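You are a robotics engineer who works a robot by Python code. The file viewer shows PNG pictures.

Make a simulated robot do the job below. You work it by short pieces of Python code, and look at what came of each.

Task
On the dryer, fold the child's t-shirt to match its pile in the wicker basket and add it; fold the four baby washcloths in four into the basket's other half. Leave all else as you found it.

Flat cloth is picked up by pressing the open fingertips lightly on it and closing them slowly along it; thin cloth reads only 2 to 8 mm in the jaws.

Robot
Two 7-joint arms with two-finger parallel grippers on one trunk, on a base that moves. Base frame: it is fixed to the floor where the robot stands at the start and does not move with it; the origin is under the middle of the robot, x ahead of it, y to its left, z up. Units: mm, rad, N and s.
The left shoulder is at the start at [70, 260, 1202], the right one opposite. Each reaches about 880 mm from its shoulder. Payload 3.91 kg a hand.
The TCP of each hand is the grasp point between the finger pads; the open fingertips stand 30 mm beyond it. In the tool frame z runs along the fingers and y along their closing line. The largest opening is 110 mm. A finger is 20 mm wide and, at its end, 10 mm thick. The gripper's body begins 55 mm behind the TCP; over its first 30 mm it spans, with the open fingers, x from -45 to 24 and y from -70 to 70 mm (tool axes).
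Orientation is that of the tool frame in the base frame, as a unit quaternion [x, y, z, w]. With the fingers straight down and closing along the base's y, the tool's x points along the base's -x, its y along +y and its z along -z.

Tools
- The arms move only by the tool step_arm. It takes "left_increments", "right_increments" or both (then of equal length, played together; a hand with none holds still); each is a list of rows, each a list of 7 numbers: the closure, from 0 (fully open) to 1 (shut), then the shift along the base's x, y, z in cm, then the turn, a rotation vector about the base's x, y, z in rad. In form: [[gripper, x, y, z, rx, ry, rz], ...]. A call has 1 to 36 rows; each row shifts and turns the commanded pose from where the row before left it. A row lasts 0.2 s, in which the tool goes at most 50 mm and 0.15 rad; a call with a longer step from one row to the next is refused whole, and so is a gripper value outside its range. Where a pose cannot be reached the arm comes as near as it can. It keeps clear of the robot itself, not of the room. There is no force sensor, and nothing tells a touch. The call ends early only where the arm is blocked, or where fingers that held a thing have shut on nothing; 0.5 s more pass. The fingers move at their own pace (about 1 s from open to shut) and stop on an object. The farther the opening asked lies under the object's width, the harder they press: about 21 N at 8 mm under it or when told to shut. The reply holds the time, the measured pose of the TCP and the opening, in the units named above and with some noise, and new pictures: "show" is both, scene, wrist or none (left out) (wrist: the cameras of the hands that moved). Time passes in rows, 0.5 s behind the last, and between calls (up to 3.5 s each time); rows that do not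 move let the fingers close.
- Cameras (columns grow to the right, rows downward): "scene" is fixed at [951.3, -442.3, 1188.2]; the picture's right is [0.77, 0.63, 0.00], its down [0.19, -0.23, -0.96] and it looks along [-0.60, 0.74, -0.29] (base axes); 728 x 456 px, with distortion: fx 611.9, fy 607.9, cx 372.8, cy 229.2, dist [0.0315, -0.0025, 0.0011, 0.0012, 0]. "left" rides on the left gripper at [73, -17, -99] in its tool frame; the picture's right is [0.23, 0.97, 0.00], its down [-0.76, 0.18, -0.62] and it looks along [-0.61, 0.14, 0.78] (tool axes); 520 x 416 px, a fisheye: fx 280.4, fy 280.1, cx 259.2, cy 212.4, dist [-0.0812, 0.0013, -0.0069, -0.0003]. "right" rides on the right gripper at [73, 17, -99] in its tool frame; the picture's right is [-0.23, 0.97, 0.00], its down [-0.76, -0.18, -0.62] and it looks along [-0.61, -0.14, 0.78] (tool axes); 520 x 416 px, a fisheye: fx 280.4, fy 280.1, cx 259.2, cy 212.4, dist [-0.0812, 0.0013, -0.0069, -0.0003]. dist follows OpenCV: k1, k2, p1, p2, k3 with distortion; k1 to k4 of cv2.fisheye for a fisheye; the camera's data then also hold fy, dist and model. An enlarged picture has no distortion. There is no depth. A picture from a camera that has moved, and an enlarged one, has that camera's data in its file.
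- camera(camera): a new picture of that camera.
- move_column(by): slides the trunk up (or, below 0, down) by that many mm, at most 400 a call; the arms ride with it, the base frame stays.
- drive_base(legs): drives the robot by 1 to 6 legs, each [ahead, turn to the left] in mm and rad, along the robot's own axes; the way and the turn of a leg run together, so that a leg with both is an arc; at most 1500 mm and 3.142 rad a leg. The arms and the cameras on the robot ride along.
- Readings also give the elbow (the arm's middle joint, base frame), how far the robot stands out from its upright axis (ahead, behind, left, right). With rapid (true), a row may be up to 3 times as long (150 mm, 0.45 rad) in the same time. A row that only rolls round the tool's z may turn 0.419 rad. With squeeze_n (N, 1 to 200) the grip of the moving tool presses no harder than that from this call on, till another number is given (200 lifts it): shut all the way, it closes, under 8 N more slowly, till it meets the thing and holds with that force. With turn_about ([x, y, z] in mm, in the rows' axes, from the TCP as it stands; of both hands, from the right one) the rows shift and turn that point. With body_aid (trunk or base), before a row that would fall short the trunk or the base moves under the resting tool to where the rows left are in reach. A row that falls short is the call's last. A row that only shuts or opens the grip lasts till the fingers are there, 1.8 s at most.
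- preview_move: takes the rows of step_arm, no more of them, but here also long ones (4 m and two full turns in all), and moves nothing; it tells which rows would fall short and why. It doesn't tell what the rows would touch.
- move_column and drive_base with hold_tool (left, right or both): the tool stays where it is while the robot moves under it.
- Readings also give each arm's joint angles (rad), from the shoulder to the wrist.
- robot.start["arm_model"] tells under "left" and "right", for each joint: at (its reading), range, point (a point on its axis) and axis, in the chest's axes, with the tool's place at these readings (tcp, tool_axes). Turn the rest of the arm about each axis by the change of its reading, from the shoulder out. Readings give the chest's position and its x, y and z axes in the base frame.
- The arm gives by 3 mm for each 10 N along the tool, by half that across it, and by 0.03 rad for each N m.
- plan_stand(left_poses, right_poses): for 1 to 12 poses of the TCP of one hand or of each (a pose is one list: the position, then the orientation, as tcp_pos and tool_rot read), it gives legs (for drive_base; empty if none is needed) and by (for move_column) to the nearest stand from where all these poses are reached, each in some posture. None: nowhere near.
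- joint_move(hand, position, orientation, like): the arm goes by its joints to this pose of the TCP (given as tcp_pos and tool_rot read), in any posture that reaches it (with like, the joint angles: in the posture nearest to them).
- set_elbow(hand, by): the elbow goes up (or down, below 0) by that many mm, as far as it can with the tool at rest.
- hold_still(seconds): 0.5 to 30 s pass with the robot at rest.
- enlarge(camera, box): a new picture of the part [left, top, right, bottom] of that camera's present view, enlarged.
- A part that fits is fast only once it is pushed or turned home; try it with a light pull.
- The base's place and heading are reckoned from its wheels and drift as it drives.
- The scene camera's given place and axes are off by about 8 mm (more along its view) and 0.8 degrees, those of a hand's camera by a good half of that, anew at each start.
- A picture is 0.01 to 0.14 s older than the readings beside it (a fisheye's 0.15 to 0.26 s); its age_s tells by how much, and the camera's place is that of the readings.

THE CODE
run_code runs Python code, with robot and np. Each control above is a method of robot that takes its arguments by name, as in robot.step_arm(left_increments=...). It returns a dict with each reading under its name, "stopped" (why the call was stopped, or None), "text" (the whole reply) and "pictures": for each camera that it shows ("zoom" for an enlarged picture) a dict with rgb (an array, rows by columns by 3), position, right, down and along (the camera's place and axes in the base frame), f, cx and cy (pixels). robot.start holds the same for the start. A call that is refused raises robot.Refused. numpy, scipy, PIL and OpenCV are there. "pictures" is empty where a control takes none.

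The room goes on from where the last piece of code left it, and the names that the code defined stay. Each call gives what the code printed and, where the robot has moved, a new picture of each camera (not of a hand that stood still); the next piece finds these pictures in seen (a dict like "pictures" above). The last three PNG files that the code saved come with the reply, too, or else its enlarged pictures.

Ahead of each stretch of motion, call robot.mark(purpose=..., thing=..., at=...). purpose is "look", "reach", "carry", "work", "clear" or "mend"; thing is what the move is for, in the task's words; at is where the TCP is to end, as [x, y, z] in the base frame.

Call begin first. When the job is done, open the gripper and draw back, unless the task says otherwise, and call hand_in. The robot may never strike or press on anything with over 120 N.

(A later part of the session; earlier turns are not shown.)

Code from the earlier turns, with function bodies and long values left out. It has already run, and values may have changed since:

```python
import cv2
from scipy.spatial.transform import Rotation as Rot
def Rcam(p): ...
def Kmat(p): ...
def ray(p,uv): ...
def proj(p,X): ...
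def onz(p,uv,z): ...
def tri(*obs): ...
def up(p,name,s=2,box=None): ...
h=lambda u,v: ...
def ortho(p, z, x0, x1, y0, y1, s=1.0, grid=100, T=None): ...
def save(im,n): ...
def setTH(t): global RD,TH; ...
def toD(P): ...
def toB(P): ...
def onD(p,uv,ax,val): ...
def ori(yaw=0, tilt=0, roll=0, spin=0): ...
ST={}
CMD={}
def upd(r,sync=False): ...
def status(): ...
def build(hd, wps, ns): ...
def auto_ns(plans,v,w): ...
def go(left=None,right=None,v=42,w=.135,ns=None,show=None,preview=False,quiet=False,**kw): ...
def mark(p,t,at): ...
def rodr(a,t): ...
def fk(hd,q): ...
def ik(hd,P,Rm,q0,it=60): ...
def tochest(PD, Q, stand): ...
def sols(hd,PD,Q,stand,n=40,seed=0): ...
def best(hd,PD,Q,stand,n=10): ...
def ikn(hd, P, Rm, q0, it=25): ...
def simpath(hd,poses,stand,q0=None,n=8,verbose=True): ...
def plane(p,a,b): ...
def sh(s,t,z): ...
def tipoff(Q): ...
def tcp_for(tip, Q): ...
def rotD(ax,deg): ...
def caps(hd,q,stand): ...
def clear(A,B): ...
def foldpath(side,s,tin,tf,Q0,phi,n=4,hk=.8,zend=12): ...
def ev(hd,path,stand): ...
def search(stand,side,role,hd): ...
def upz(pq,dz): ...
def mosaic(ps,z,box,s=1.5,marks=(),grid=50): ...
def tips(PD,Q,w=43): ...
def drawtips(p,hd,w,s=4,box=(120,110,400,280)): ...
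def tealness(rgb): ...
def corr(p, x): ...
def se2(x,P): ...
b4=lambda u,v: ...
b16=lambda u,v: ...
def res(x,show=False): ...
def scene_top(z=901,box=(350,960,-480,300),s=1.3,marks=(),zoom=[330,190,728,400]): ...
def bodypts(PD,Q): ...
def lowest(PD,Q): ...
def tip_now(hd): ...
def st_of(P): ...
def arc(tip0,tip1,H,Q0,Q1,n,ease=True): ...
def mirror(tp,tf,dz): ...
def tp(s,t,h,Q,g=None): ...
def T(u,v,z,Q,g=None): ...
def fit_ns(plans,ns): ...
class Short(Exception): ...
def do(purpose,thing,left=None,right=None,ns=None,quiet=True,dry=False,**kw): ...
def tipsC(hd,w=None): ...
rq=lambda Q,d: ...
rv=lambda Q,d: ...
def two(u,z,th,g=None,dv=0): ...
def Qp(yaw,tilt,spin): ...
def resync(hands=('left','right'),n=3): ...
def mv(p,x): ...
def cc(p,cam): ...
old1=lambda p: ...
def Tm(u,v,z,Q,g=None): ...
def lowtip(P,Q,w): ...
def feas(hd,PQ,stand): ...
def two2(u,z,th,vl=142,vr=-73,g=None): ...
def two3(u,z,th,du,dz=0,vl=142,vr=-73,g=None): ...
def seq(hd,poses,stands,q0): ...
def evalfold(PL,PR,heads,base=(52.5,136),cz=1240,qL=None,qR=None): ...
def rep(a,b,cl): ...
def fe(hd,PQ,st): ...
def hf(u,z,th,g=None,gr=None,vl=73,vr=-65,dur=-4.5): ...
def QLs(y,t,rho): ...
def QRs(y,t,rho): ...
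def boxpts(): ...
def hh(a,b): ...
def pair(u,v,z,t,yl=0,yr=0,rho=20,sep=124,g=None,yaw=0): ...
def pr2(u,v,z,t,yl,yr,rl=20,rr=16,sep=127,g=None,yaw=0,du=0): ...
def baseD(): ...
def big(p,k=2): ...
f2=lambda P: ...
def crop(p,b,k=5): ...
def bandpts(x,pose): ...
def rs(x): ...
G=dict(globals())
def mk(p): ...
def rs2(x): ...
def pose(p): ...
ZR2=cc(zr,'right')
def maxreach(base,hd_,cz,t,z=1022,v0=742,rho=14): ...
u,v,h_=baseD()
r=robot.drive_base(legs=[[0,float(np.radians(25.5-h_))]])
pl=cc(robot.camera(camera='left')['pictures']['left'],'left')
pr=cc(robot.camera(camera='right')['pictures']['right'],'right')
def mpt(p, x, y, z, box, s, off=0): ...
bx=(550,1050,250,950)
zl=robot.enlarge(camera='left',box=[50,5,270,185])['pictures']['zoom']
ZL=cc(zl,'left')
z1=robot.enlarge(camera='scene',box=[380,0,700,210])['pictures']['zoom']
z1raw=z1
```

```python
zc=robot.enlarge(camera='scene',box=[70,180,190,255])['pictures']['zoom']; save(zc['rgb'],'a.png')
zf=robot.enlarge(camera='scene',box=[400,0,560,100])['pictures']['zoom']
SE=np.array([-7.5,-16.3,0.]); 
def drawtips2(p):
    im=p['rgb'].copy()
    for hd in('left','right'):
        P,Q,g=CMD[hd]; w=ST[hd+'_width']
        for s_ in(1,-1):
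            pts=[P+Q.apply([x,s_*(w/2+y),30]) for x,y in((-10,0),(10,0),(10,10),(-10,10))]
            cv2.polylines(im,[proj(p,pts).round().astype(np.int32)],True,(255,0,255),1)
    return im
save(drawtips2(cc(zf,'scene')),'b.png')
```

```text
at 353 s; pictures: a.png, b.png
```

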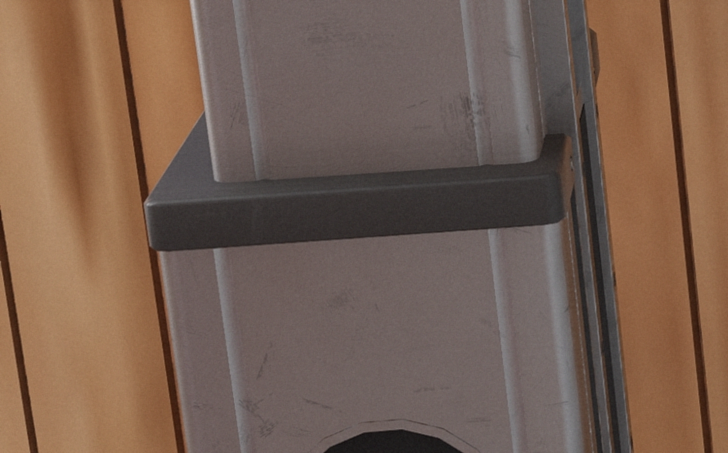

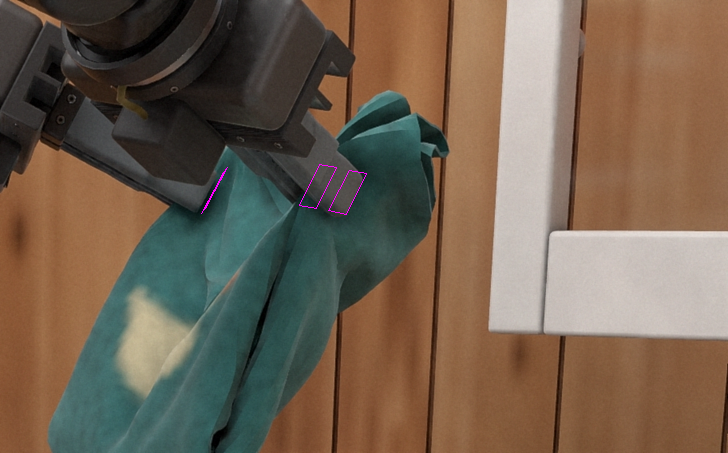

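```python
Z1=cc(z1raw,'scene')
print('pile far top',onD(Z1,[[325,260],[400,259],[460,262]],1,815).round().tolist(),'front',onD(Z1,[[303,272]],1,825).round().tolist(),'tips',onD(Z1,[[492,274]],1,794).round().tolist(),onD(Z1,[[503,284]],1,697).round().tolist())
print('rim',onD(Z1,[[272,248],[505,250]],1,875).round().tolist(),onD(Z1,[[298,310],[627,314]],1,365).round().tolist())
print('bottom',onD(Z1,[[295,416],[608,422]],1,375).round().tolist())
print('packet bottom',onD(Z1,[[88,210]],1,530).round().tolist(),onD(Z1,[[150,237]],1,390).round().tolist(),'grips',tip_now('left'),tip_now('right'))
print('sash corner',tri((Z1,[298,158]),(cc(robot.enlarge(camera='right',box=[0,0,200,416])['pictures']['zoom'],'right'),[0,0]))[1], onD(Z1,[[298,158]],1,930).round(),onD(Z1,[[298,158]],1,1000).round())
def seqp(V,cz,base=None,hd_=None):
    u,v,h_=baseD(); czs=cz if np.ndim(cz) else [cz]*len(V)
    st=[(u if base is None else base[0],v if base is None else base[1],h_ if hd_ is None else hd_,c) for c in czs]
    a=seq('left',[w[0] for w in V],st,ST['left_joint angles']); b=seq('right',[w[1] for w in V],st,ST['right_joint angles'])
    cl=[clear(caps('left',x[0],s_),caps('right',y[0],s_)) for x,y,s_ in zip(a,b,st)]
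    print(rep(a,b,cl)); print('  hh',[round(hh(*w)) for w in V],'low',[round(min(lowest(*w[0][:2]),lowest(*w[1][:2]))) for w in V]); return a,b
for cz in(1255,1190,1150):
    V=[pr2(660,640,1205,62,2,16,yaw=12),pr2(752,747,1190,64,8,26,yaw=1),pr2(752,747,1135,64,8,26,yaw=1),pr2(800,747,1085,63,9,27,yaw=1,rl=17,rr=15),pr2(830,747,1032,62,10,28,yaw=1,rl=14,rr=13)]
    print(cz); seqp(V,cz)
```

```text
pile far top [[695.0, 815.0, 992.0], [783.0, 815.0, 995.0], [854.0, 815.0, 993.0]] front [[670.0, 825.0, 976.0]] tips [[888.0, 794.0, 982.0]] [[885.0, 697.0, 983.0]]
rim [[631.0, 875.0, 999.0], [914.0, 875.0, 1002.0]] [[652.0, 365.0, 998.0], [933.0, 365.0, 1001.0]]
bottom [[655.0, 375.0, 897.0], [931.0, 375.0, 902.0]]
packet bottom [[437.0, 530.0, 1072.0]] [[514.0, 390.0, 1059.0]] grips [ 509.2  550.9 1183.9] [ 570.   439.3 1183.5]
sash corner [63.8, 63.8] [[ 658.  930. 1109.]] [[ 660. 1000. 1106.]]
1255
L err [ 0  0  0  0 22] mar [0.2 0.7 0.7 0.4 0. ] | R err [ 0  0  0  0 14] mar [0.3 0.3 0.3 0.2 0. ] | clr [78 86 86 77 65]
  hh [67, 76, 76, 69, 62] low [1192, 1174, 1119, 1073, 1023]
1190
L err [ 0  0  0  0 19] mar [0.2 0.7 0.7 0.5 0.1] | R err [0 0 0 0 2] mar [0.3 0.3 0.3 0.2 0. ] | clr [78 86 86 77 63]
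  hh [67, 76, 76, 69, 62] low [1192, 1174, 1119, 1073, 1023]
1150
L err [ 0  0  0  0 10] mar [0.2 0.7 0.7 0.4 0.1] | R err [0 0 0 0 1] mar [0.3 0.2 0.2 0.2 0. ] | clr [78 86 86 77 60]
  hh [67, 76, 76, 69, 62] low [1192, 1174, 1119, 1073, 1023]
at 353 s; pictures: 581_zoom.png
```

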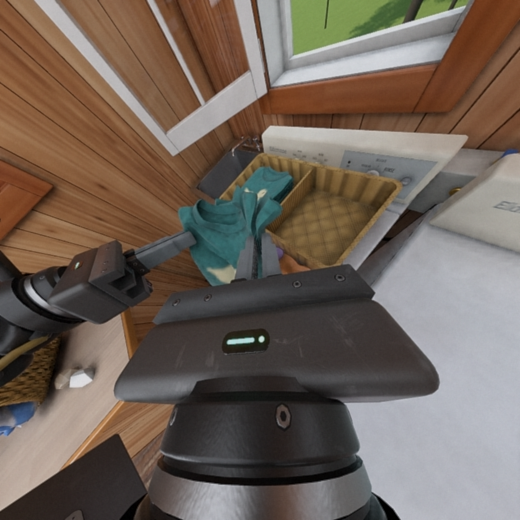

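```python
ZRw=cc(robot.enlarge(camera='right',box=[0,0,200,416])['pictures']['zoom'],'right')
Xs,e=tri((Z1,[298,158]),(ZRw,[172,156])); print('sash corner',toD(Xs).round(),e)
print('sash hinge',toD(tri((Z1,[666,170]),(ZRw,[268,93]))[0]).round())
for cz in(1160,):
  for t,yl,yr,ue,ze in[(64,15,29,826,1026),(67,15,29,826,1028),(67,15,29,832,1028),(70,16,30,834,1032)]:
    V=[pr2(660,640,1205,62,2,16,yaw=12),pr2(752,745,1180,62,8,24,yaw=1),pr2(760,745,1122,62,9,25,yaw=1),pr2(800,745,1078,(62+t)/2,12,27,yaw=1,rl=17,rr=15),pr2(ue,745,ze,t,yl,yr,yaw=1,rl=13,rr=12)]
    print(cz,t,ue); a,b=seqp(V,cz)
    print('   max v of left arm with u>600:',[int(max((c[1]+c[3] for c in caps('left',x[0],(*baseD(),cz)) if c[0]+c[3]>640),default=0)) for x in a])
save(np.zeros((4,4,3),np.uint8),'a.png')
```

```text
sash corner [ 666. 1228. 1097.] [0.4, 0.4]
sash hinge [1110.  967. 1090.]
1160 64 826
L err [0 0 0 0 0] mar [0.2 0.7 0.7 0.6 0.4] | R err [0 0 0 0 0] mar [0.3 0.2 0.2 0.2 0.1] | clr [78 82 81 71 55]
  hh [67, 72, 72, 66, 50] low [1192, 1167, 1109, 1066, 1015]
   max v of left arm with u>600: [719, 905, 904, 892, 879]
1160 67 826
L err [0 0 0 0 0] mar [0.2 0.7 0.7 0.6 0.5] | R err [0 0 0 0 0] mar [0.3 0.2 0.2 0.3 0.2] | clr [78 82 81 72 56]
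  hh [67, 72, 72, 66, 51] low [1192, 1167, 1109, 1064, 1013]
   max v of left arm with u>600: [719, 905, 904, 892, 878]
1160 67 832
L err [0 0 0 0 0] mar [0.2 0.7 0.7 0.6 0.3] | R err [0 0 0 0 0] mar [0.3 0.2 0.2 0.3 0.2] | clr [78 82 81 72 56]
  hh [67, 72, 72, 66, 51] low [1192, 1167, 1109, 1064, 1013]
   max v of left arm with u>600: [719, 905, 904, 892, 878]
1160 70 834
L err [0 0 0 0 0] mar [0.2 0.7 0.7 0.6 0.4] | R err [0 0 0 0 0] mar [0.3 0.2 0.2 0.3 0.2] | clr [78 82 81 72 56]
  hh [67, 72, 72, 67, 52] low [1192, 1167, 1109, 1062, 1013]
   max v of left arm with u>600: [719, 905, 904, 892, 876]
at 353 s; pictures: none, as the robot has not moved
```

```python
W=[pr2(665,640,1212,61,2,16,yaw=12),pr2(762,745,1222,61,8,24,yaw=1)]
r=do('carry',"folded t-shirt to its pile",left=[w[0] for w in W],right=[w[1] for w in W],ns=[6,6],quiet=False)
z1=robot.enlarge(camera='scene',box=[440,0,700,170])['pictures']['zoom']; Z1=cc(z1,'scene'); save(drawtips2(Z1),'a.png')
pl=cc(robot.camera(camera='left')['pictures']['left'],'left')
pr=cc(robot.camera(camera='right')['pictures']['right'],'right')
save(mosaic([pl,pr],995,(600,1000,500,950),1.6,grid=50),'b.png')
```

```text
left D [ 735.   813.9 1234.8] err [ 0.  -0.9 -0.9] rot err 0.005 w 4.3 elb [ 275.  771. 1334.] q [1.82, 0.38, -1.92, 0.7, -0.39, 0.49, -1.24]
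right D [ 744.7  661.8 1235.9] err [ 1.  -1.6 -0.1] rot err 0.003 w 7.4 elb [ 507.  274. 1351.] q [1.85, -0.15, -1.76, 0.77, -0.72, -0.28, -0.81]
base D [ 49.4 252.8] head 24.7 chest z 1255.4 t 356.7 stopped None
at 357 s; pictures: scene, right, left, a.png, b.png
```

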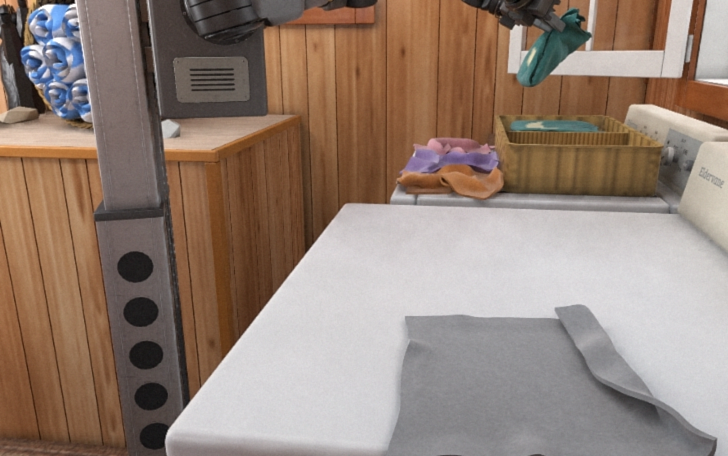

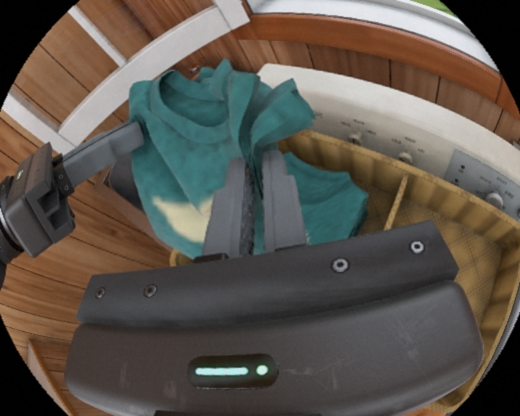

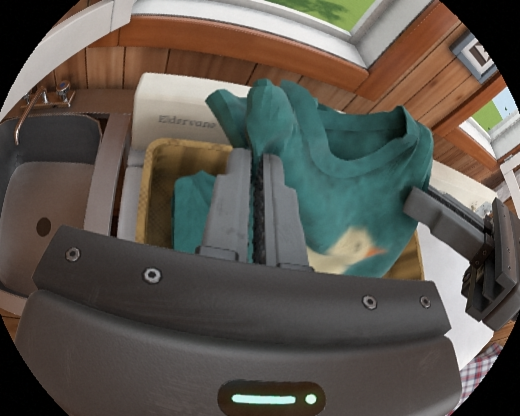

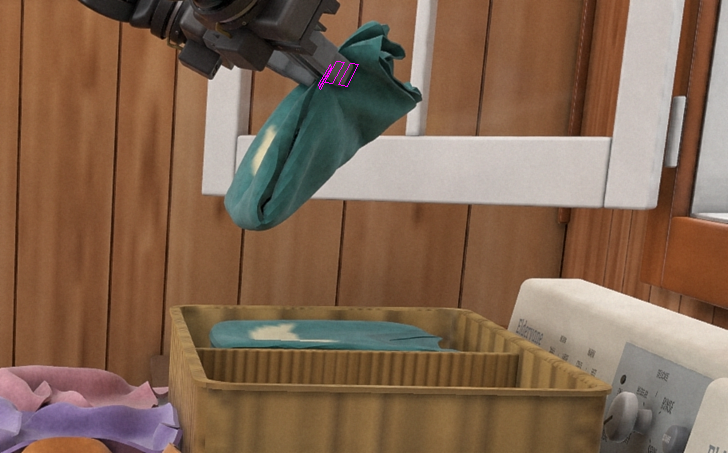

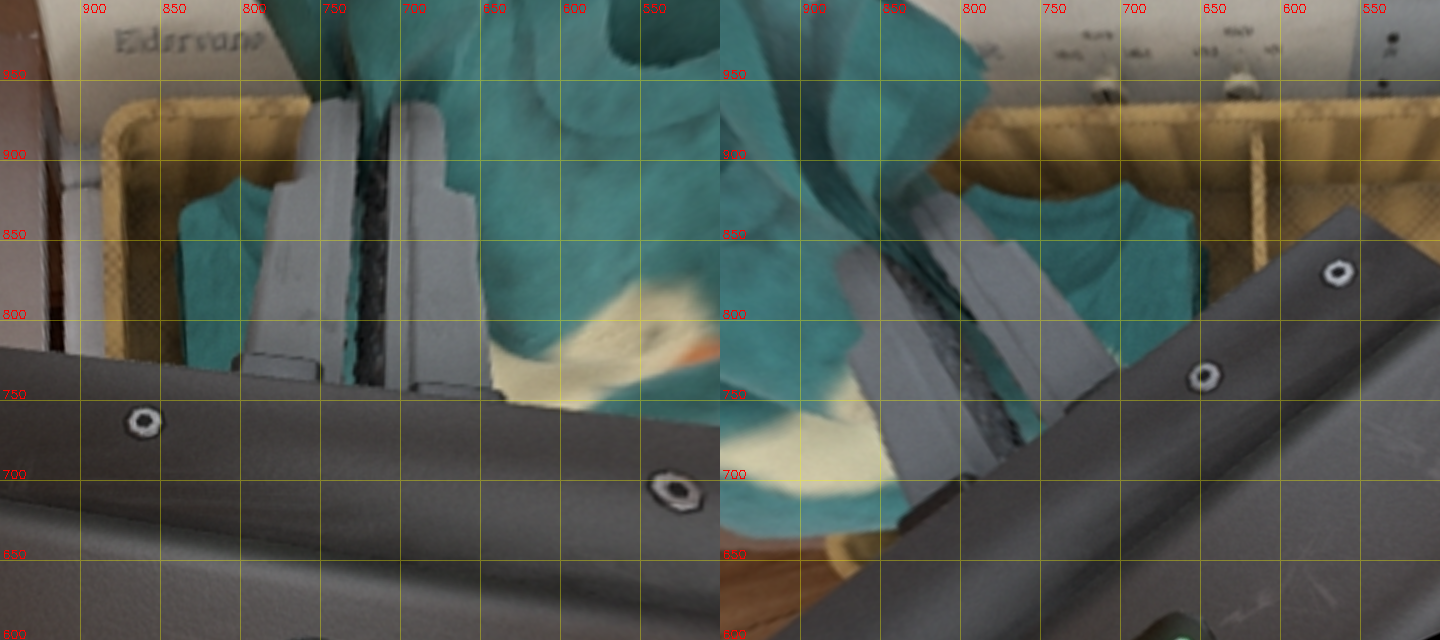

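```python
zl=robot.enlarge(camera='left',box=[280,150,440,300])['pictures']['zoom']; ZL=cc(zl,'left')
zr=robot.enlarge(camera='right',box=[110,130,270,280])['pictures']['zoom']; ZR=cc(zr,'right')
zs=robot.enlarge(camera='scene',box=[495,0,615,100])['pictures']['zoom']; Zs=cc(zs,'scene')
save(np.hstack([zl['rgb'],zr['rgb']]),'a.png'); save(zs['rgb'],'b.png')
print('front',onD(Z1,[[224,205]],1,825).round(),onD(Z1,[[224,205]],1,790).round(),'bottom',onD(Z1,[[255,230]],1,660).round(),onD(Z1,[[255,230]],1,640).round(),'hem',onD(Z1,[[420,97],[375,22]],1,720).round())
```

```text
front [[ 676.  825. 1103.]] [[ 675.  790. 1105.]] bottom [[ 698.  660. 1090.]] [[ 697.  640. 1091.]] hem [[ 836.  720. 1202.]
 [ 792.  720. 1265.]]
at 357 s; pictures: a.png, b.png
```

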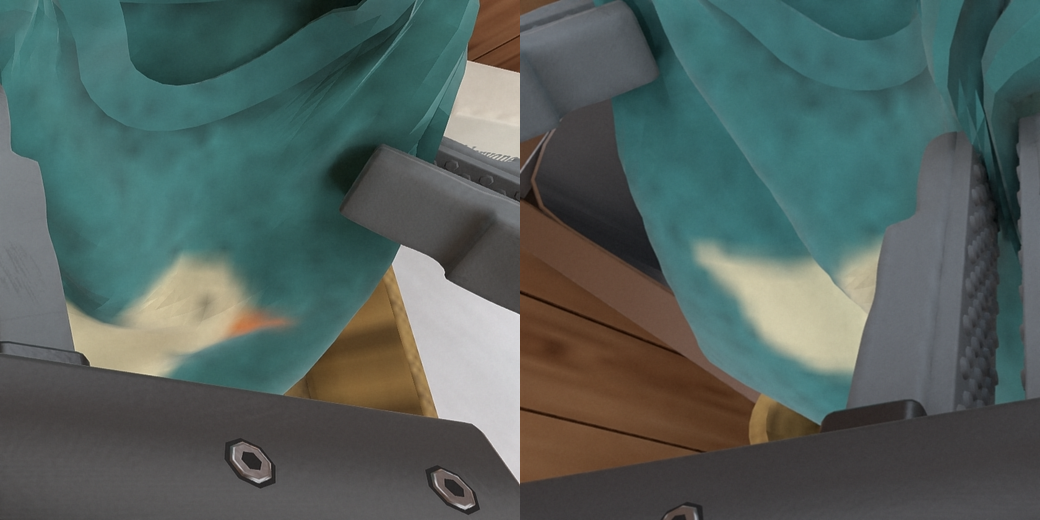

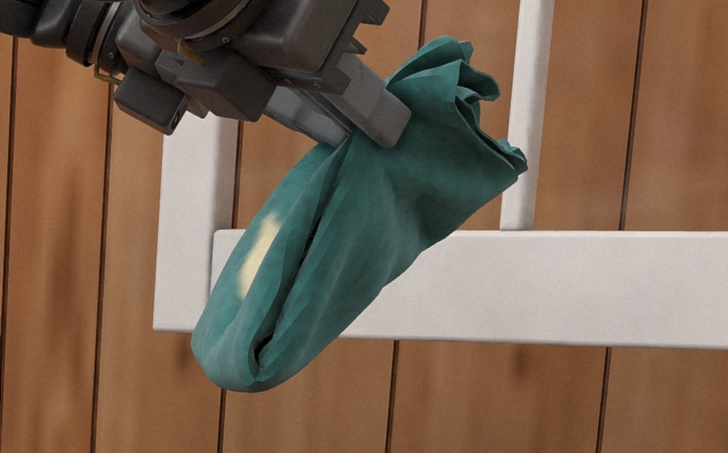

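```python
for nm,a,b in[('tail',[176,247],[276,212]),('fold left corner',[185,358],[192,345])]:
    Xt,e=tri((ZR,a),(Zs,b)); print(nm,toD(Xt).round(),e)
print('beak on z',[onD(ZL,[[297,322]],2,z_).round().tolist() for z_ in(1160,1170)], 'right silhouette',[onD(ZL,[[287,392]],2,z_).round().tolist() for z_ in(1110,1130)])
```

```text
tail [ 717.  785. 1179.] [0.8, 0.8]
fold left corner [ 678.  829. 1105.] [1.7, 1.7]
beak on z [[[736.0, 650.0, 1160.0]], [[734.0, 661.0, 1170.0]]] right silhouette [[[719.0, 608.0, 1110.0]], [[716.0, 630.0, 1130.0]]]
at 357 s; pictures: none, as the robot has not moved
```

```python
r=robot.move_column(by=-94); upd(r,True); print(r['stopped']); resync()
W=[pr2(790,748,1096,62,10,25,yaw=1,rl=18,rr=15),pr2(814,748,1062,64,13,27,yaw=1,rl=15,rr=13),pr2(830,748,1030,66,15,29,yaw=1,rl=13,rr=12)]
print([round(min(lowest(*w[0][:2]),lowest(*w[1][:2]))) for w in W])
r=do('carry',"folded t-shirt onto its pile",left=[w[0] for w in W],right=[w[1] for w in W],ns=[3,3,3],quiet=False)
z1=robot.enlarge(camera='scene',box=[470,60,650,175])['pictures']['zoom']; Z1=cc(z1,'scene'); save(drawtips2(Z1),'a.png')
pl=cc(robot.camera(camera='left')['pictures']['left'],'left')
pr=cc(robot.camera(camera='right')['pictures']['right'],'right')
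save(mosaic([pl,pr],1010,(640,960,580,920),2.2,grid=50),'b.png')
```

```text
None
left resync shift [1.2 0.9 0.5] 0.002
right resync shift [-0.5  1.5 -0.9] 0.001
[1084, 1050, 1016]
left D [ 800.   810.8 1040.2] err [-1.3  0.2 -1.7] rot err 0.008 w 4.3 elb [ 338.  697. 1153.] q [1.58, 0.13, -1.94, 0.34, -0.21, 0.29, -1.21]
right D [ 811.7  665.2 1042.3] err [ 0.7 -0.5  0.4] rot err 0.004 w 7.0 elb [ 490.  313. 1161.] q [1.6, -0.27, -1.94, 0.32, -0.39, -0.1, -1.02]
base D [ 49.4 252.8] head 24.7 chest z 1160.9 t 361.2 stopped None
at 361 s; pictures: scene, right, left, a.png, b.png
```

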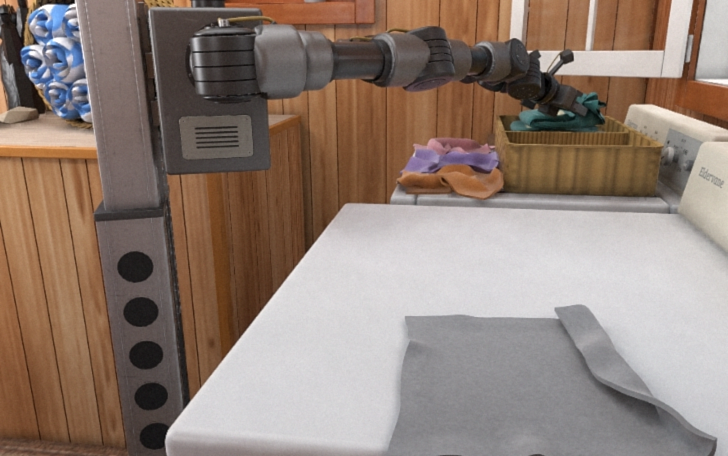

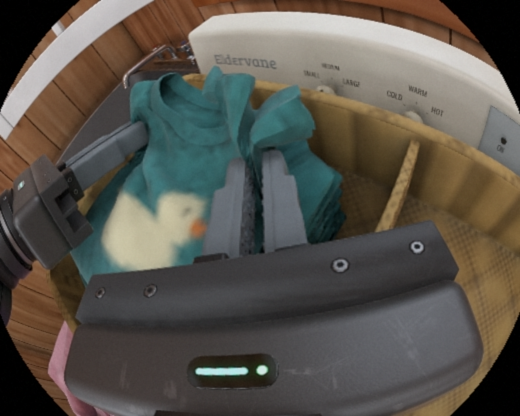

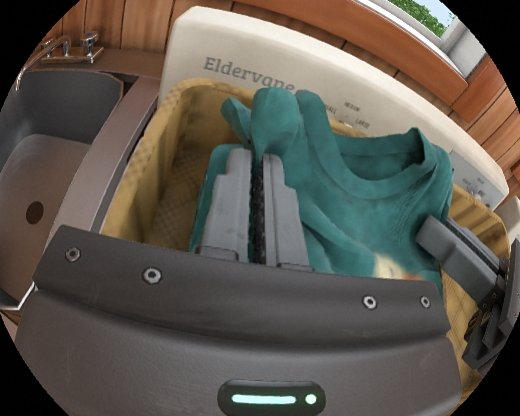

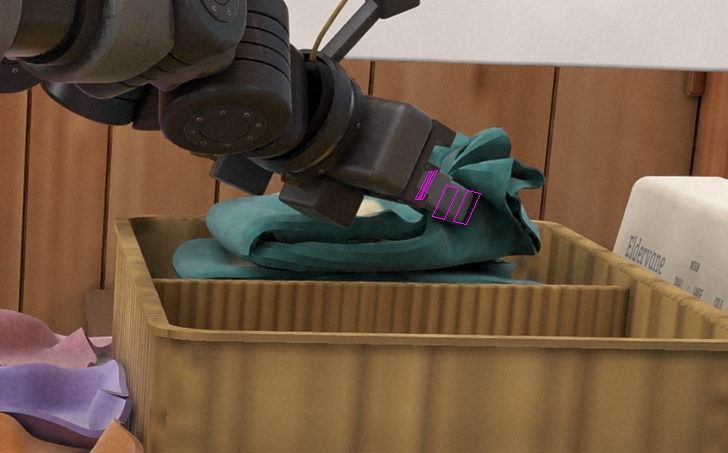

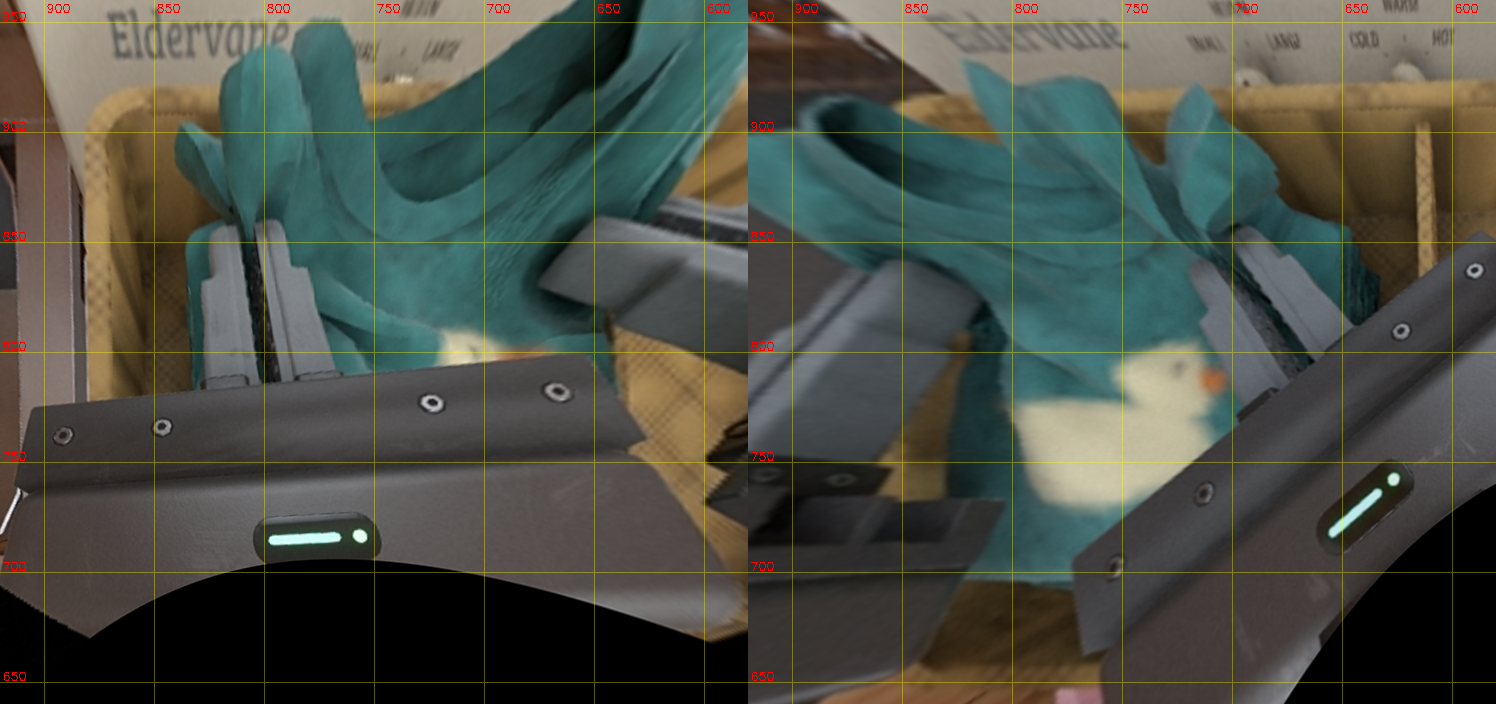

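```python
W=[pr2(823,748,1027,64,14,28,yaw=1,rl=13,rr=12,sep=152,g=.70),pr2(808,748,1030,62,12,27,yaw=1,rl=12,rr=11,sep=205,g=.70),pr2(780,748,1075,58,10,26,yaw=1,rl=10,rr=10,sep=240,g=.70),pr2(720,735,1130,48,8,26,yaw=1,rl=6,rr=6,sep=240,g=.70)]
print([round(min(lowest(*w[0][:2]),lowest(*w[1][:2]))) for w in W])
r=do('clear',"folded t-shirt",left=[w[0] for w in W],right=[w[1] for w in W],ns=[4,2,2,3],quiet=False)
z1=robot.enlarge(camera='scene',box=[470,60,650,175])['pictures']['zoom']; Z1=cc(z1,'scene'); save(z1['rgb'],'a.png')
pl=cc(robot.camera(camera='left')['pictures']['left'],'left')
pr=cc(robot.camera(camera='right')['pictures']['right'],'right')
save(mosaic([pl,pr],1015,(640,960,580,920),2.2,grid=50),'b.png')
```

```text
[1016, 1022, 1075, 1148]
Traceback (most recent call last):
  File "code164", line 3, in <module>
    r=do('clear',"folded t-shirt",left=[w[0] for w in W],right=[w[1] for w in W],ns=[4,2,2,3],quiet=False)
  File "code42", line 19, in do
    if 'every row is in reach' not in pv: raise Short(pv)
                                          ^^^^^^^^^^^^^^^
Short: left hand would fall short: row 6 (row 6: the arm is stretched; short by 18.0 mm and 0.017 rad; another posture of the arm reaches the last pose; with body_aid the robot looks for a place from which the rows are in reach)
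at 361 s; pictures: scene
```

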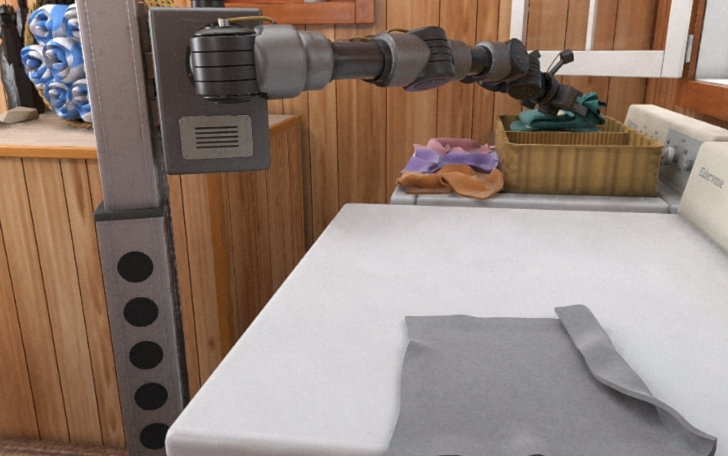

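```python
def mkW(k):
    return [pr2(822,748,1029,67,16,28,yaw=1,rl=12,rr=12,sep=150,g=.70,du=-k),pr2(804,748,1032,67,17,27,yaw=1,rl=11,rr=11,sep=200,g=.70,du=-2*k),pr2(768,748,1075,62,14,26,yaw=1,rl=10,rr=10,sep=230,g=.70,du=-2*k),pr2(710,735,1130,48,8,26,yaw=1,rl=6,rr=6,sep=230,g=.70)]
for k in(0,2,4,6):
    W=mkW(k); print(k,[round(min(lowest(*w[0][:2]),lowest(*w[1][:2]))) for w in W])
    try:
        r=do('clear',"folded t-shirt",left=[w[0] for w in W],right=[w[1] for w in W],ns=[4,2,2,3],quiet=False); break
    except Short as e:
        print(e)
        if 'fall short' not in str(e): break
z1=robot.enlarge(camera='scene',box=[470,60,650,175])['pictures']['zoom']; Z1=cc(z1,'scene'); save(z1['rgb'],'a.png')
pl=cc(robot.camera(camera='left')['pictures']['left'],'left')
pr=cc(robot.camera(camera='right')['pictures']['right'],'right')
save(mosaic([pl,pr],1015,(640,960,580,920),2.2,grid=50),'b.png')
```

```text
0 [1014, 1018, 1069, 1148]
left D [ 683.3  848.9 1149.6] err [-2.3 -0.7 -0.4] rot err 0.009 w 33.1 elb [ 255.  771. 1289.] q [1.97, 0.41, -1.99, 0.81, -0.73, 0.36, -1.2]
right D [ 692.5  606.2 1151.3] err [-1.2 -0.9  1.3] rot err 0.005 w 33.1 elb [ 501.  262. 1295.] q [1.94, -0.13, -1.62, 0.92, -1.17, -0.29, -0.64]
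base D [ 49.4 252.8] head 24.7 chest z 1160.9 t 364.8 stopped None
at 365 s; pictures: scene, right, left, a.png, b.png
```

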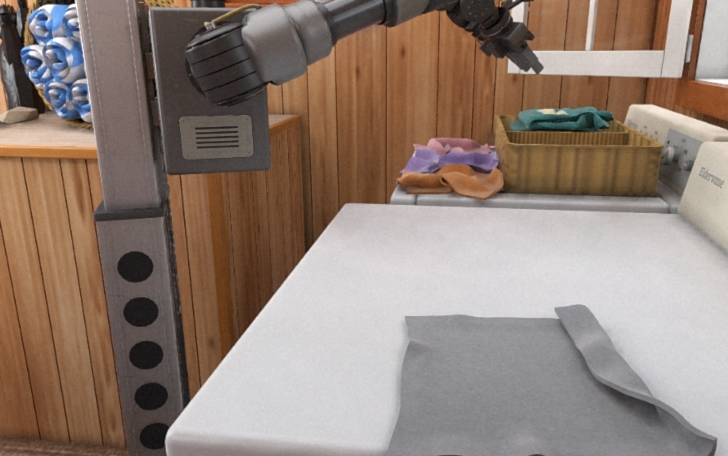

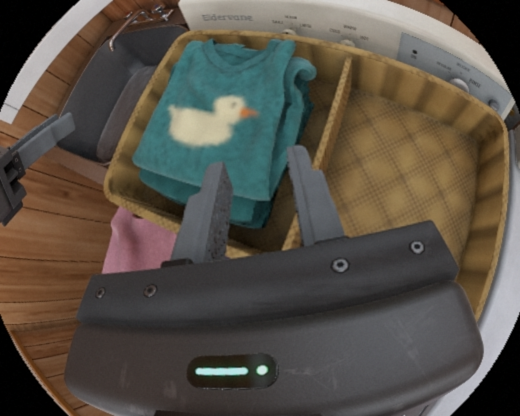

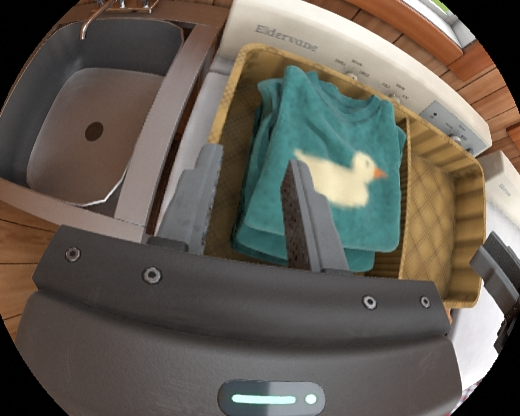

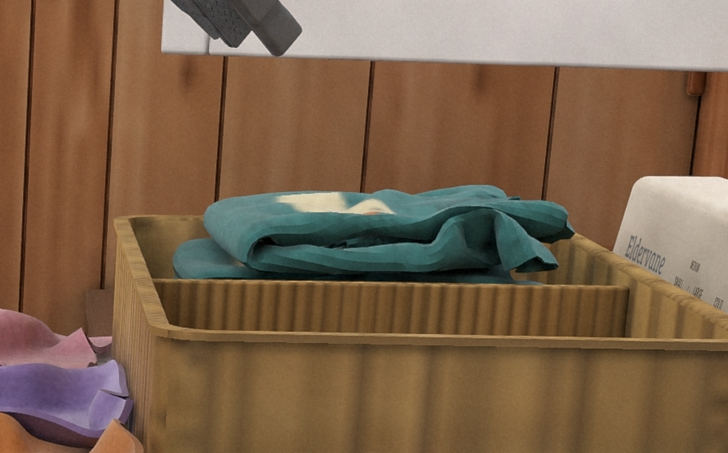

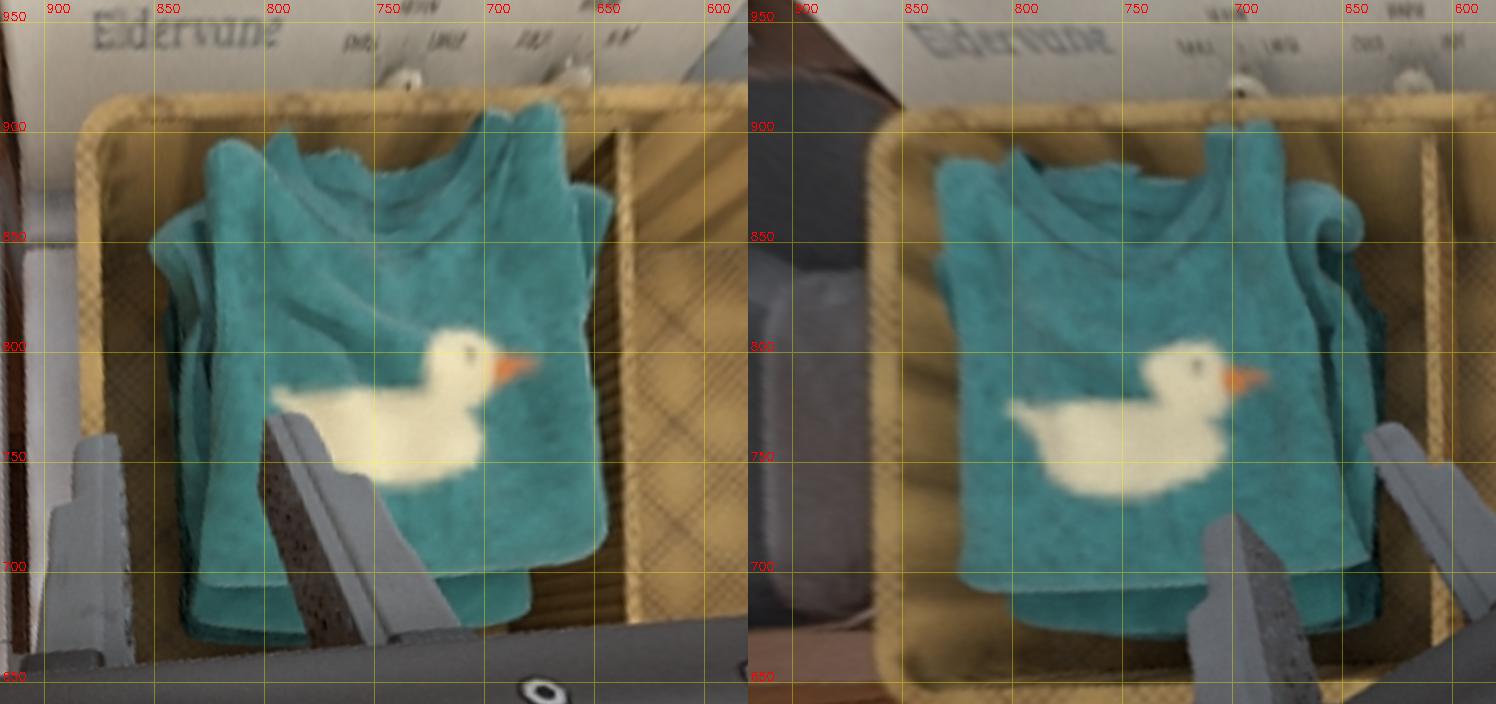

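```python
SE0=np.array([-7.5,-16.3,0.])
ZWn=mv(cc(G['ZW'],'left'),SE0); ZW1n=mv(cc(G['ZW1'],'left'),SE0); ZW2n=mv(cc(G['ZW2'],'left'),SE0); ZW3n=cc(G['ZW3'],'left')
save(mosaic([ZWn],908,(360,700,230,980),2,grid=50),'a.png')
save(np.hstack([mosaic([ZW1n],908,(360,700,230,620),2,grid=50),mosaic([ZW2n],908,(360,700,500,950),2,grid=50)]),'b.png')
save(G['ZW3']['rgb'],'c.png')
```

```text
at 365 s; pictures: a.png, b.png, c.png
```

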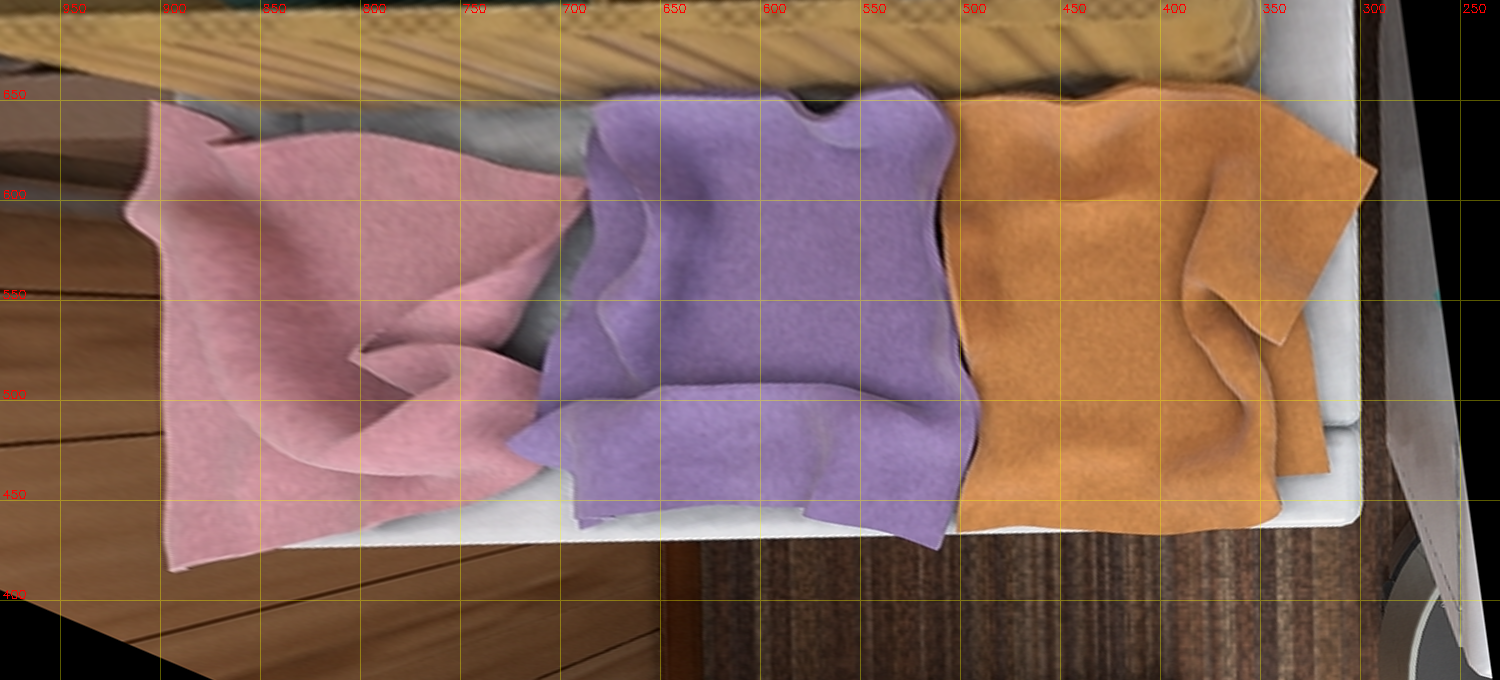

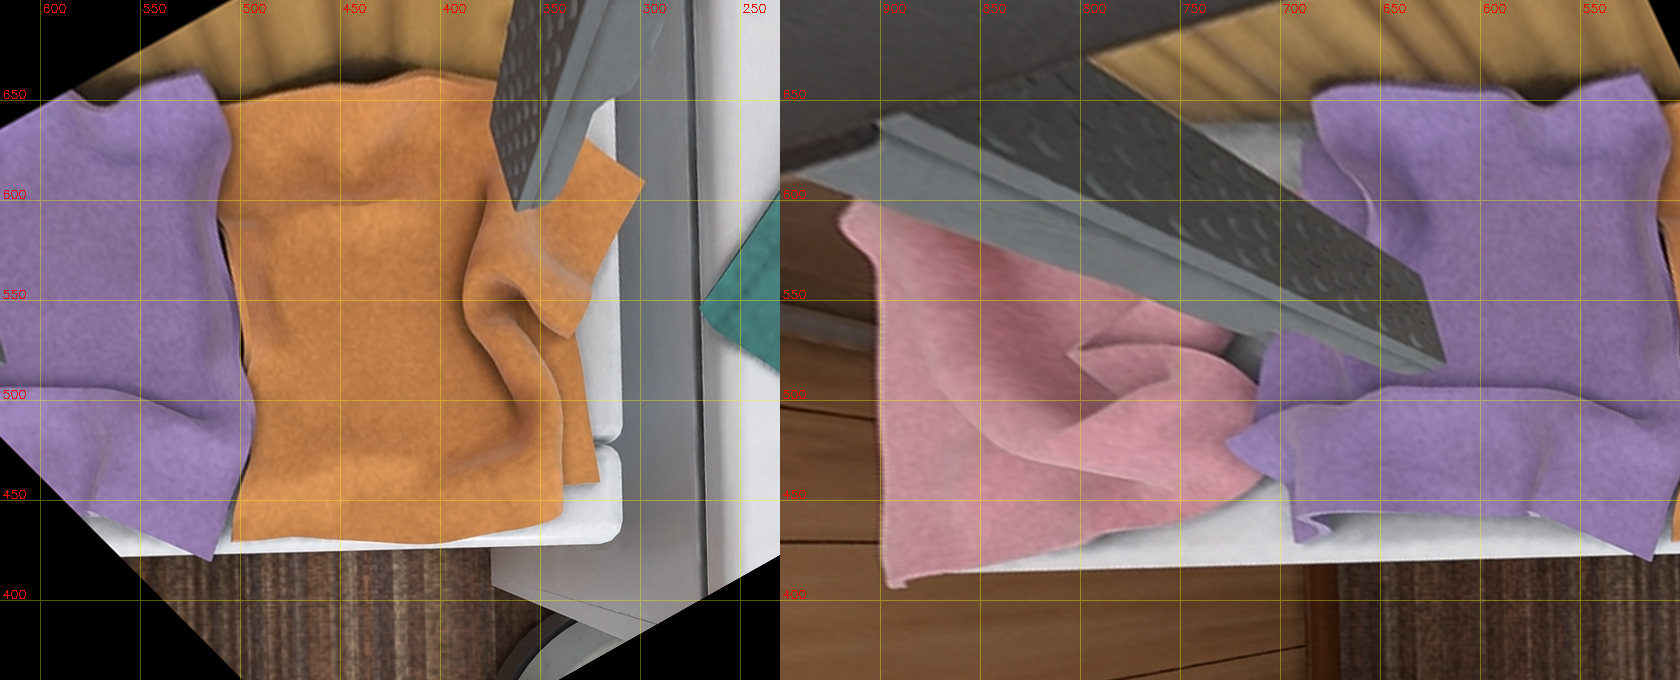

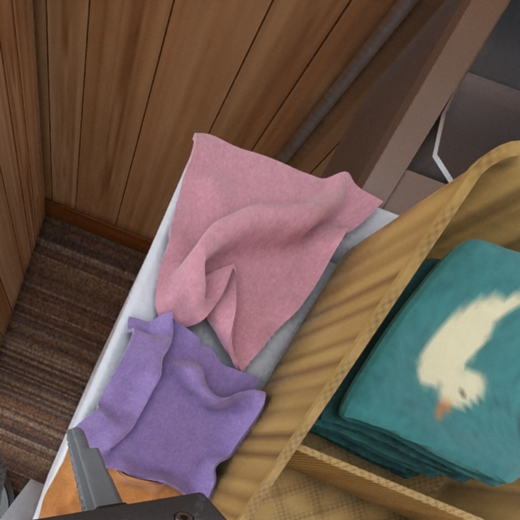

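```python
z1=robot.enlarge(camera='scene',box=[390,125,510,200])['pictures']['zoom']; Z1=cc(z1,'scene'); save(z1['rgb'],'a.png')
save(cv2.resize(G['ZW2']['rgb'][170:440,0:300],None,fx=3,fy=3,interpolation=cv2.INTER_CUBIC),'b.png')
save(cv2.resize(ZRw['rgb'],None,fx=1,fy=1),'c.png')
save(cv2.resize(ZR2['rgb'][220:520,380:520],None,fx=3,fy=3,interpolation=cv2.INTER_CUBIC),'c.png')
```

```text
at 365 s; pictures: a.png, b.png, c.png
```

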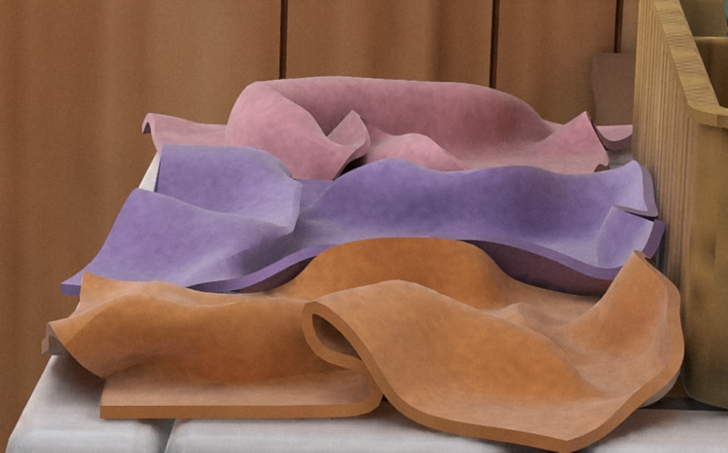

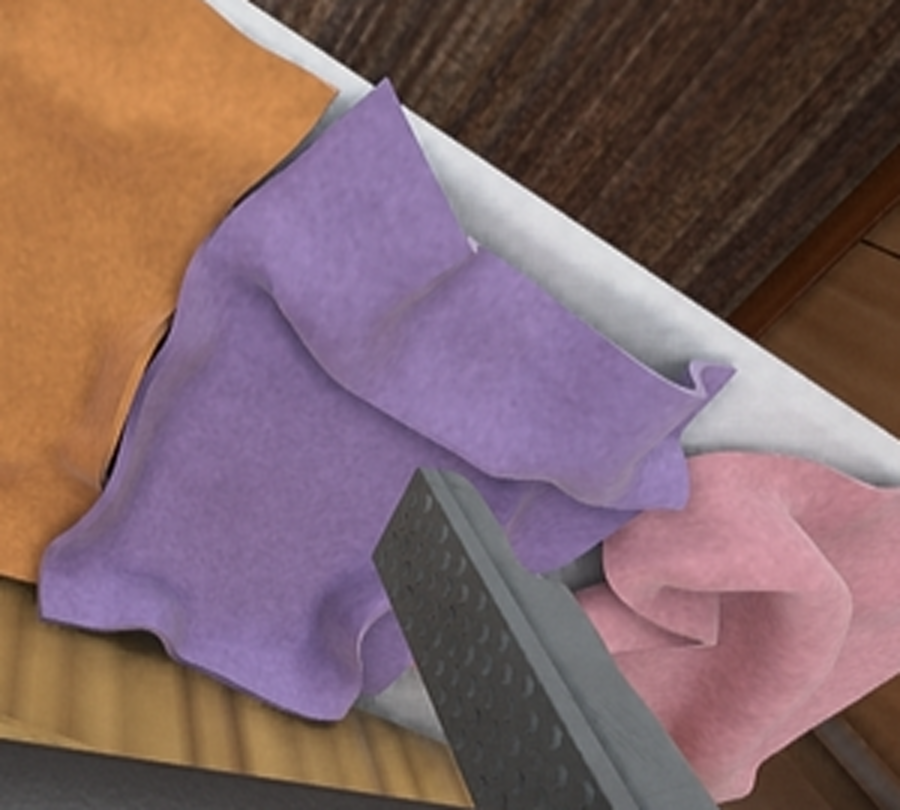

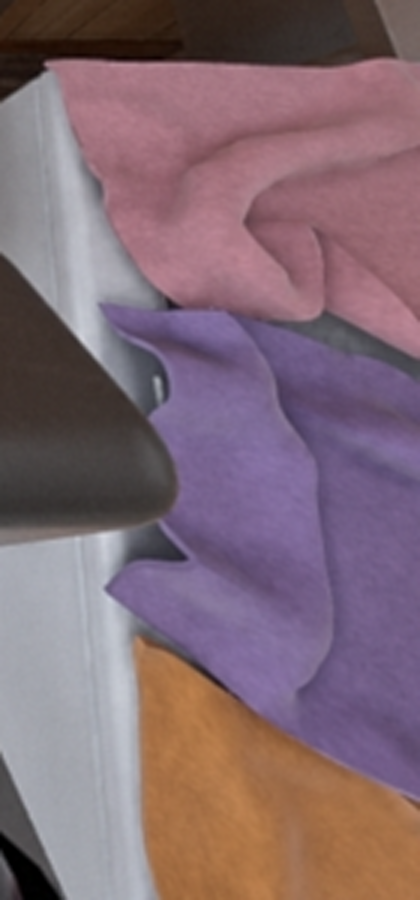

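```python
print(onD(Z1,[[100,417],[100,406]],1,320).round(1),onD(Z1,[[62,293],[62,284]],1,513).round(1),onD(Z1,[[143,133]],1,895).round(1))
def QW(side,yaw=0,th=0,t=25):   # closing along the direction 'yaw'; side +1 left hand, -1 right hand; th>0 leans away
    return Rot.from_euler('z',np.radians(yaw))*rv(ori(-90*side,t,0,180),th)
def W2(c,yaw,a,z,th,half=118,g=None,t=25,b=0):  # both hands, a mm ahead of centre c along yaw, b to the left
    e=np.array([np.cos(np.radians(yaw)),np.sin(np.radians(yaw))]); n=np.array([-e[1],e[0]]); p=np.array(c)+a*e+b*n
    return Tm(*(p+half*n),z,QW(1,yaw,th,t),g),Tm(*(p-half*n),z,QW(-1,yaw,th,t),g)
for cz in(1230,1280):
    V=[(Tm(570,770,1110,ori(-40,38,0,180)),Tm(570,570,1110,ori(52,38,0,180))),(Tm(440,685,975,QW(1,0,-2)),Tm(432,522,975,QW(-1,-8,-2))),(Tm(440,685,903,QW(1,0,-6)),Tm(432,522,903,QW(-1,-8,-6))),W2((480,590),8,0,1050,0,105),W2((510,500),24,0,1200,0)]
    a,b=seqp(V,cz)
    c=(561,81); st=(49.4,252.8,-17,cz)
    V=[W2(c,-17,-20,1200,0),W2(c,-17,-75,1160,0),W2(c,-17,20,1090,-5),W2(c,-17,70,1020,-10),W2(c,-17,0,990,-15),W2(c,-17,-50,915,-25)]
    print(rep(*evalfold([w[0] for w in V],[w[1] for w in V],[-17]*len(V),base=st[:2],cz=cz,qL=a[-1][0],qR=b[-1][0])))
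```

```text
[[458.1 320.  898.9]
 [458.1 320.  902.6]] [[417.3 513.  900.7]
 [417.3 513.  904.2]] [[401.3 895.  902.1]]
L err [0 0 0 0 0] mar [0.5 0.3 0.4 0.4 0.4] | R err [0 0 0 0 0] mar [0.3 0.4 0.3 0.4 0.4] | clr [181  88  87 136 162]
  hh [151, 99, 97, 151, 177] low [1149, 1031, 953, 1108, 1258]
L err [0 0 0 0 0 0] mar [0.4 0.4 0.5 0.6 0.5 0.3] | R err [0 0 0 0 0 0] mar [0.4 0.4 0.5 0.5 0.5 0.3] | clr [162 162 162 162 162 162]
L err [0 0 0 0 0] mar [0.4 0.3 0.4 0.4 0.4] | R err [0 0 0 0 0] mar [0.3 0.4 0.3 0.4 0.4] | clr [181  88  87 136 162]
  hh [151, 99, 97, 151, 177] low [1149, 1031, 953, 1108, 1258]
L err [0 0 0 0 0 0] mar [0.4 0.4 0.5 0.6 0.6 0.4] | R err [0 0 0 0 0 0] mar [0.4 0.4 0.5 0.6 0.6 0.4] | clr [162 162 162 162 162 162]
at 365 s; pictures: none, as the robot has not moved
```

```python
robot.mark(purpose='reach',thing="purple washcloth's two near corners",at=[float(x) for x in toB([430,522,990])])
r=robot.move_column(by=90); upd(r,True); resync()
L=[Tm(560,765,1110,ori(-40,37,0,180),.73),Tm(432,686,962,QW(1,0,-4),.75)]
R=[Tm(560,570,1110,ori(54,37,0,180),.73),Tm(428,522,962,QW(-1,-8,-4),.75)]
r=do('reach',"purple washcloth's two near corners",left=L,right=R,quiet=False)
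def cams():
    global pl,pr
    pl=cc(robot.camera(camera='left')['pictures']['left'],'left'); pr=cc(robot.camera(camera='right')['pictures']['right'],'right'); return pl,pr
def faces(hd,w=None):
    P,Q,g=CMD[hd]; w=110*(1-g) if w is None else w
    return [toD(P+Q.apply([x,s_*w/2,30])) for s_ in(1,-1) for x in(-10,10)]
cams()
save(np.hstack([mosaic([pl],904,(380,540,610,770),4,grid=20,marks=faces('left')),mosaic([pr],904,(380,540,450,610),4,grid=20,marks=faces('right'))]),'a.png')
z1=robot.enlarge(camera='scene',box=[380,110,520,200])['pictures']['zoom']; Z1=cc(z1,'scene'); save(drawtips2(Z1),'b.png')
```

```text
left resync shift [0.9 0.7 0.8] 0.002
right resync shift [-0.6  1.3 -0.5] 0.004
left D [430.2 697.4 989.3] err [ 0.1 -1.3  0.2] rot err 0.003 w 26.9 elb [ 184.  843. 1327.] q [1.87, 0.68, -2.2, 1.68, -0.8, 0.52, -2.51]
right D [426.6 508.  988.5] err [ 2.3 -1.8 -0.6] rot err 0.008 w 26.9 elb [ 549.  231. 1277.] q [1.65, 0.0, -1.73, 1.92, -1.17, -0.37, -0.7]
base D [ 49.4 252.8] head 24.7 chest z 1251.8 t 370.5 stopped None
at 370 s; pictures: scene, right, left, a.png, b.png
```

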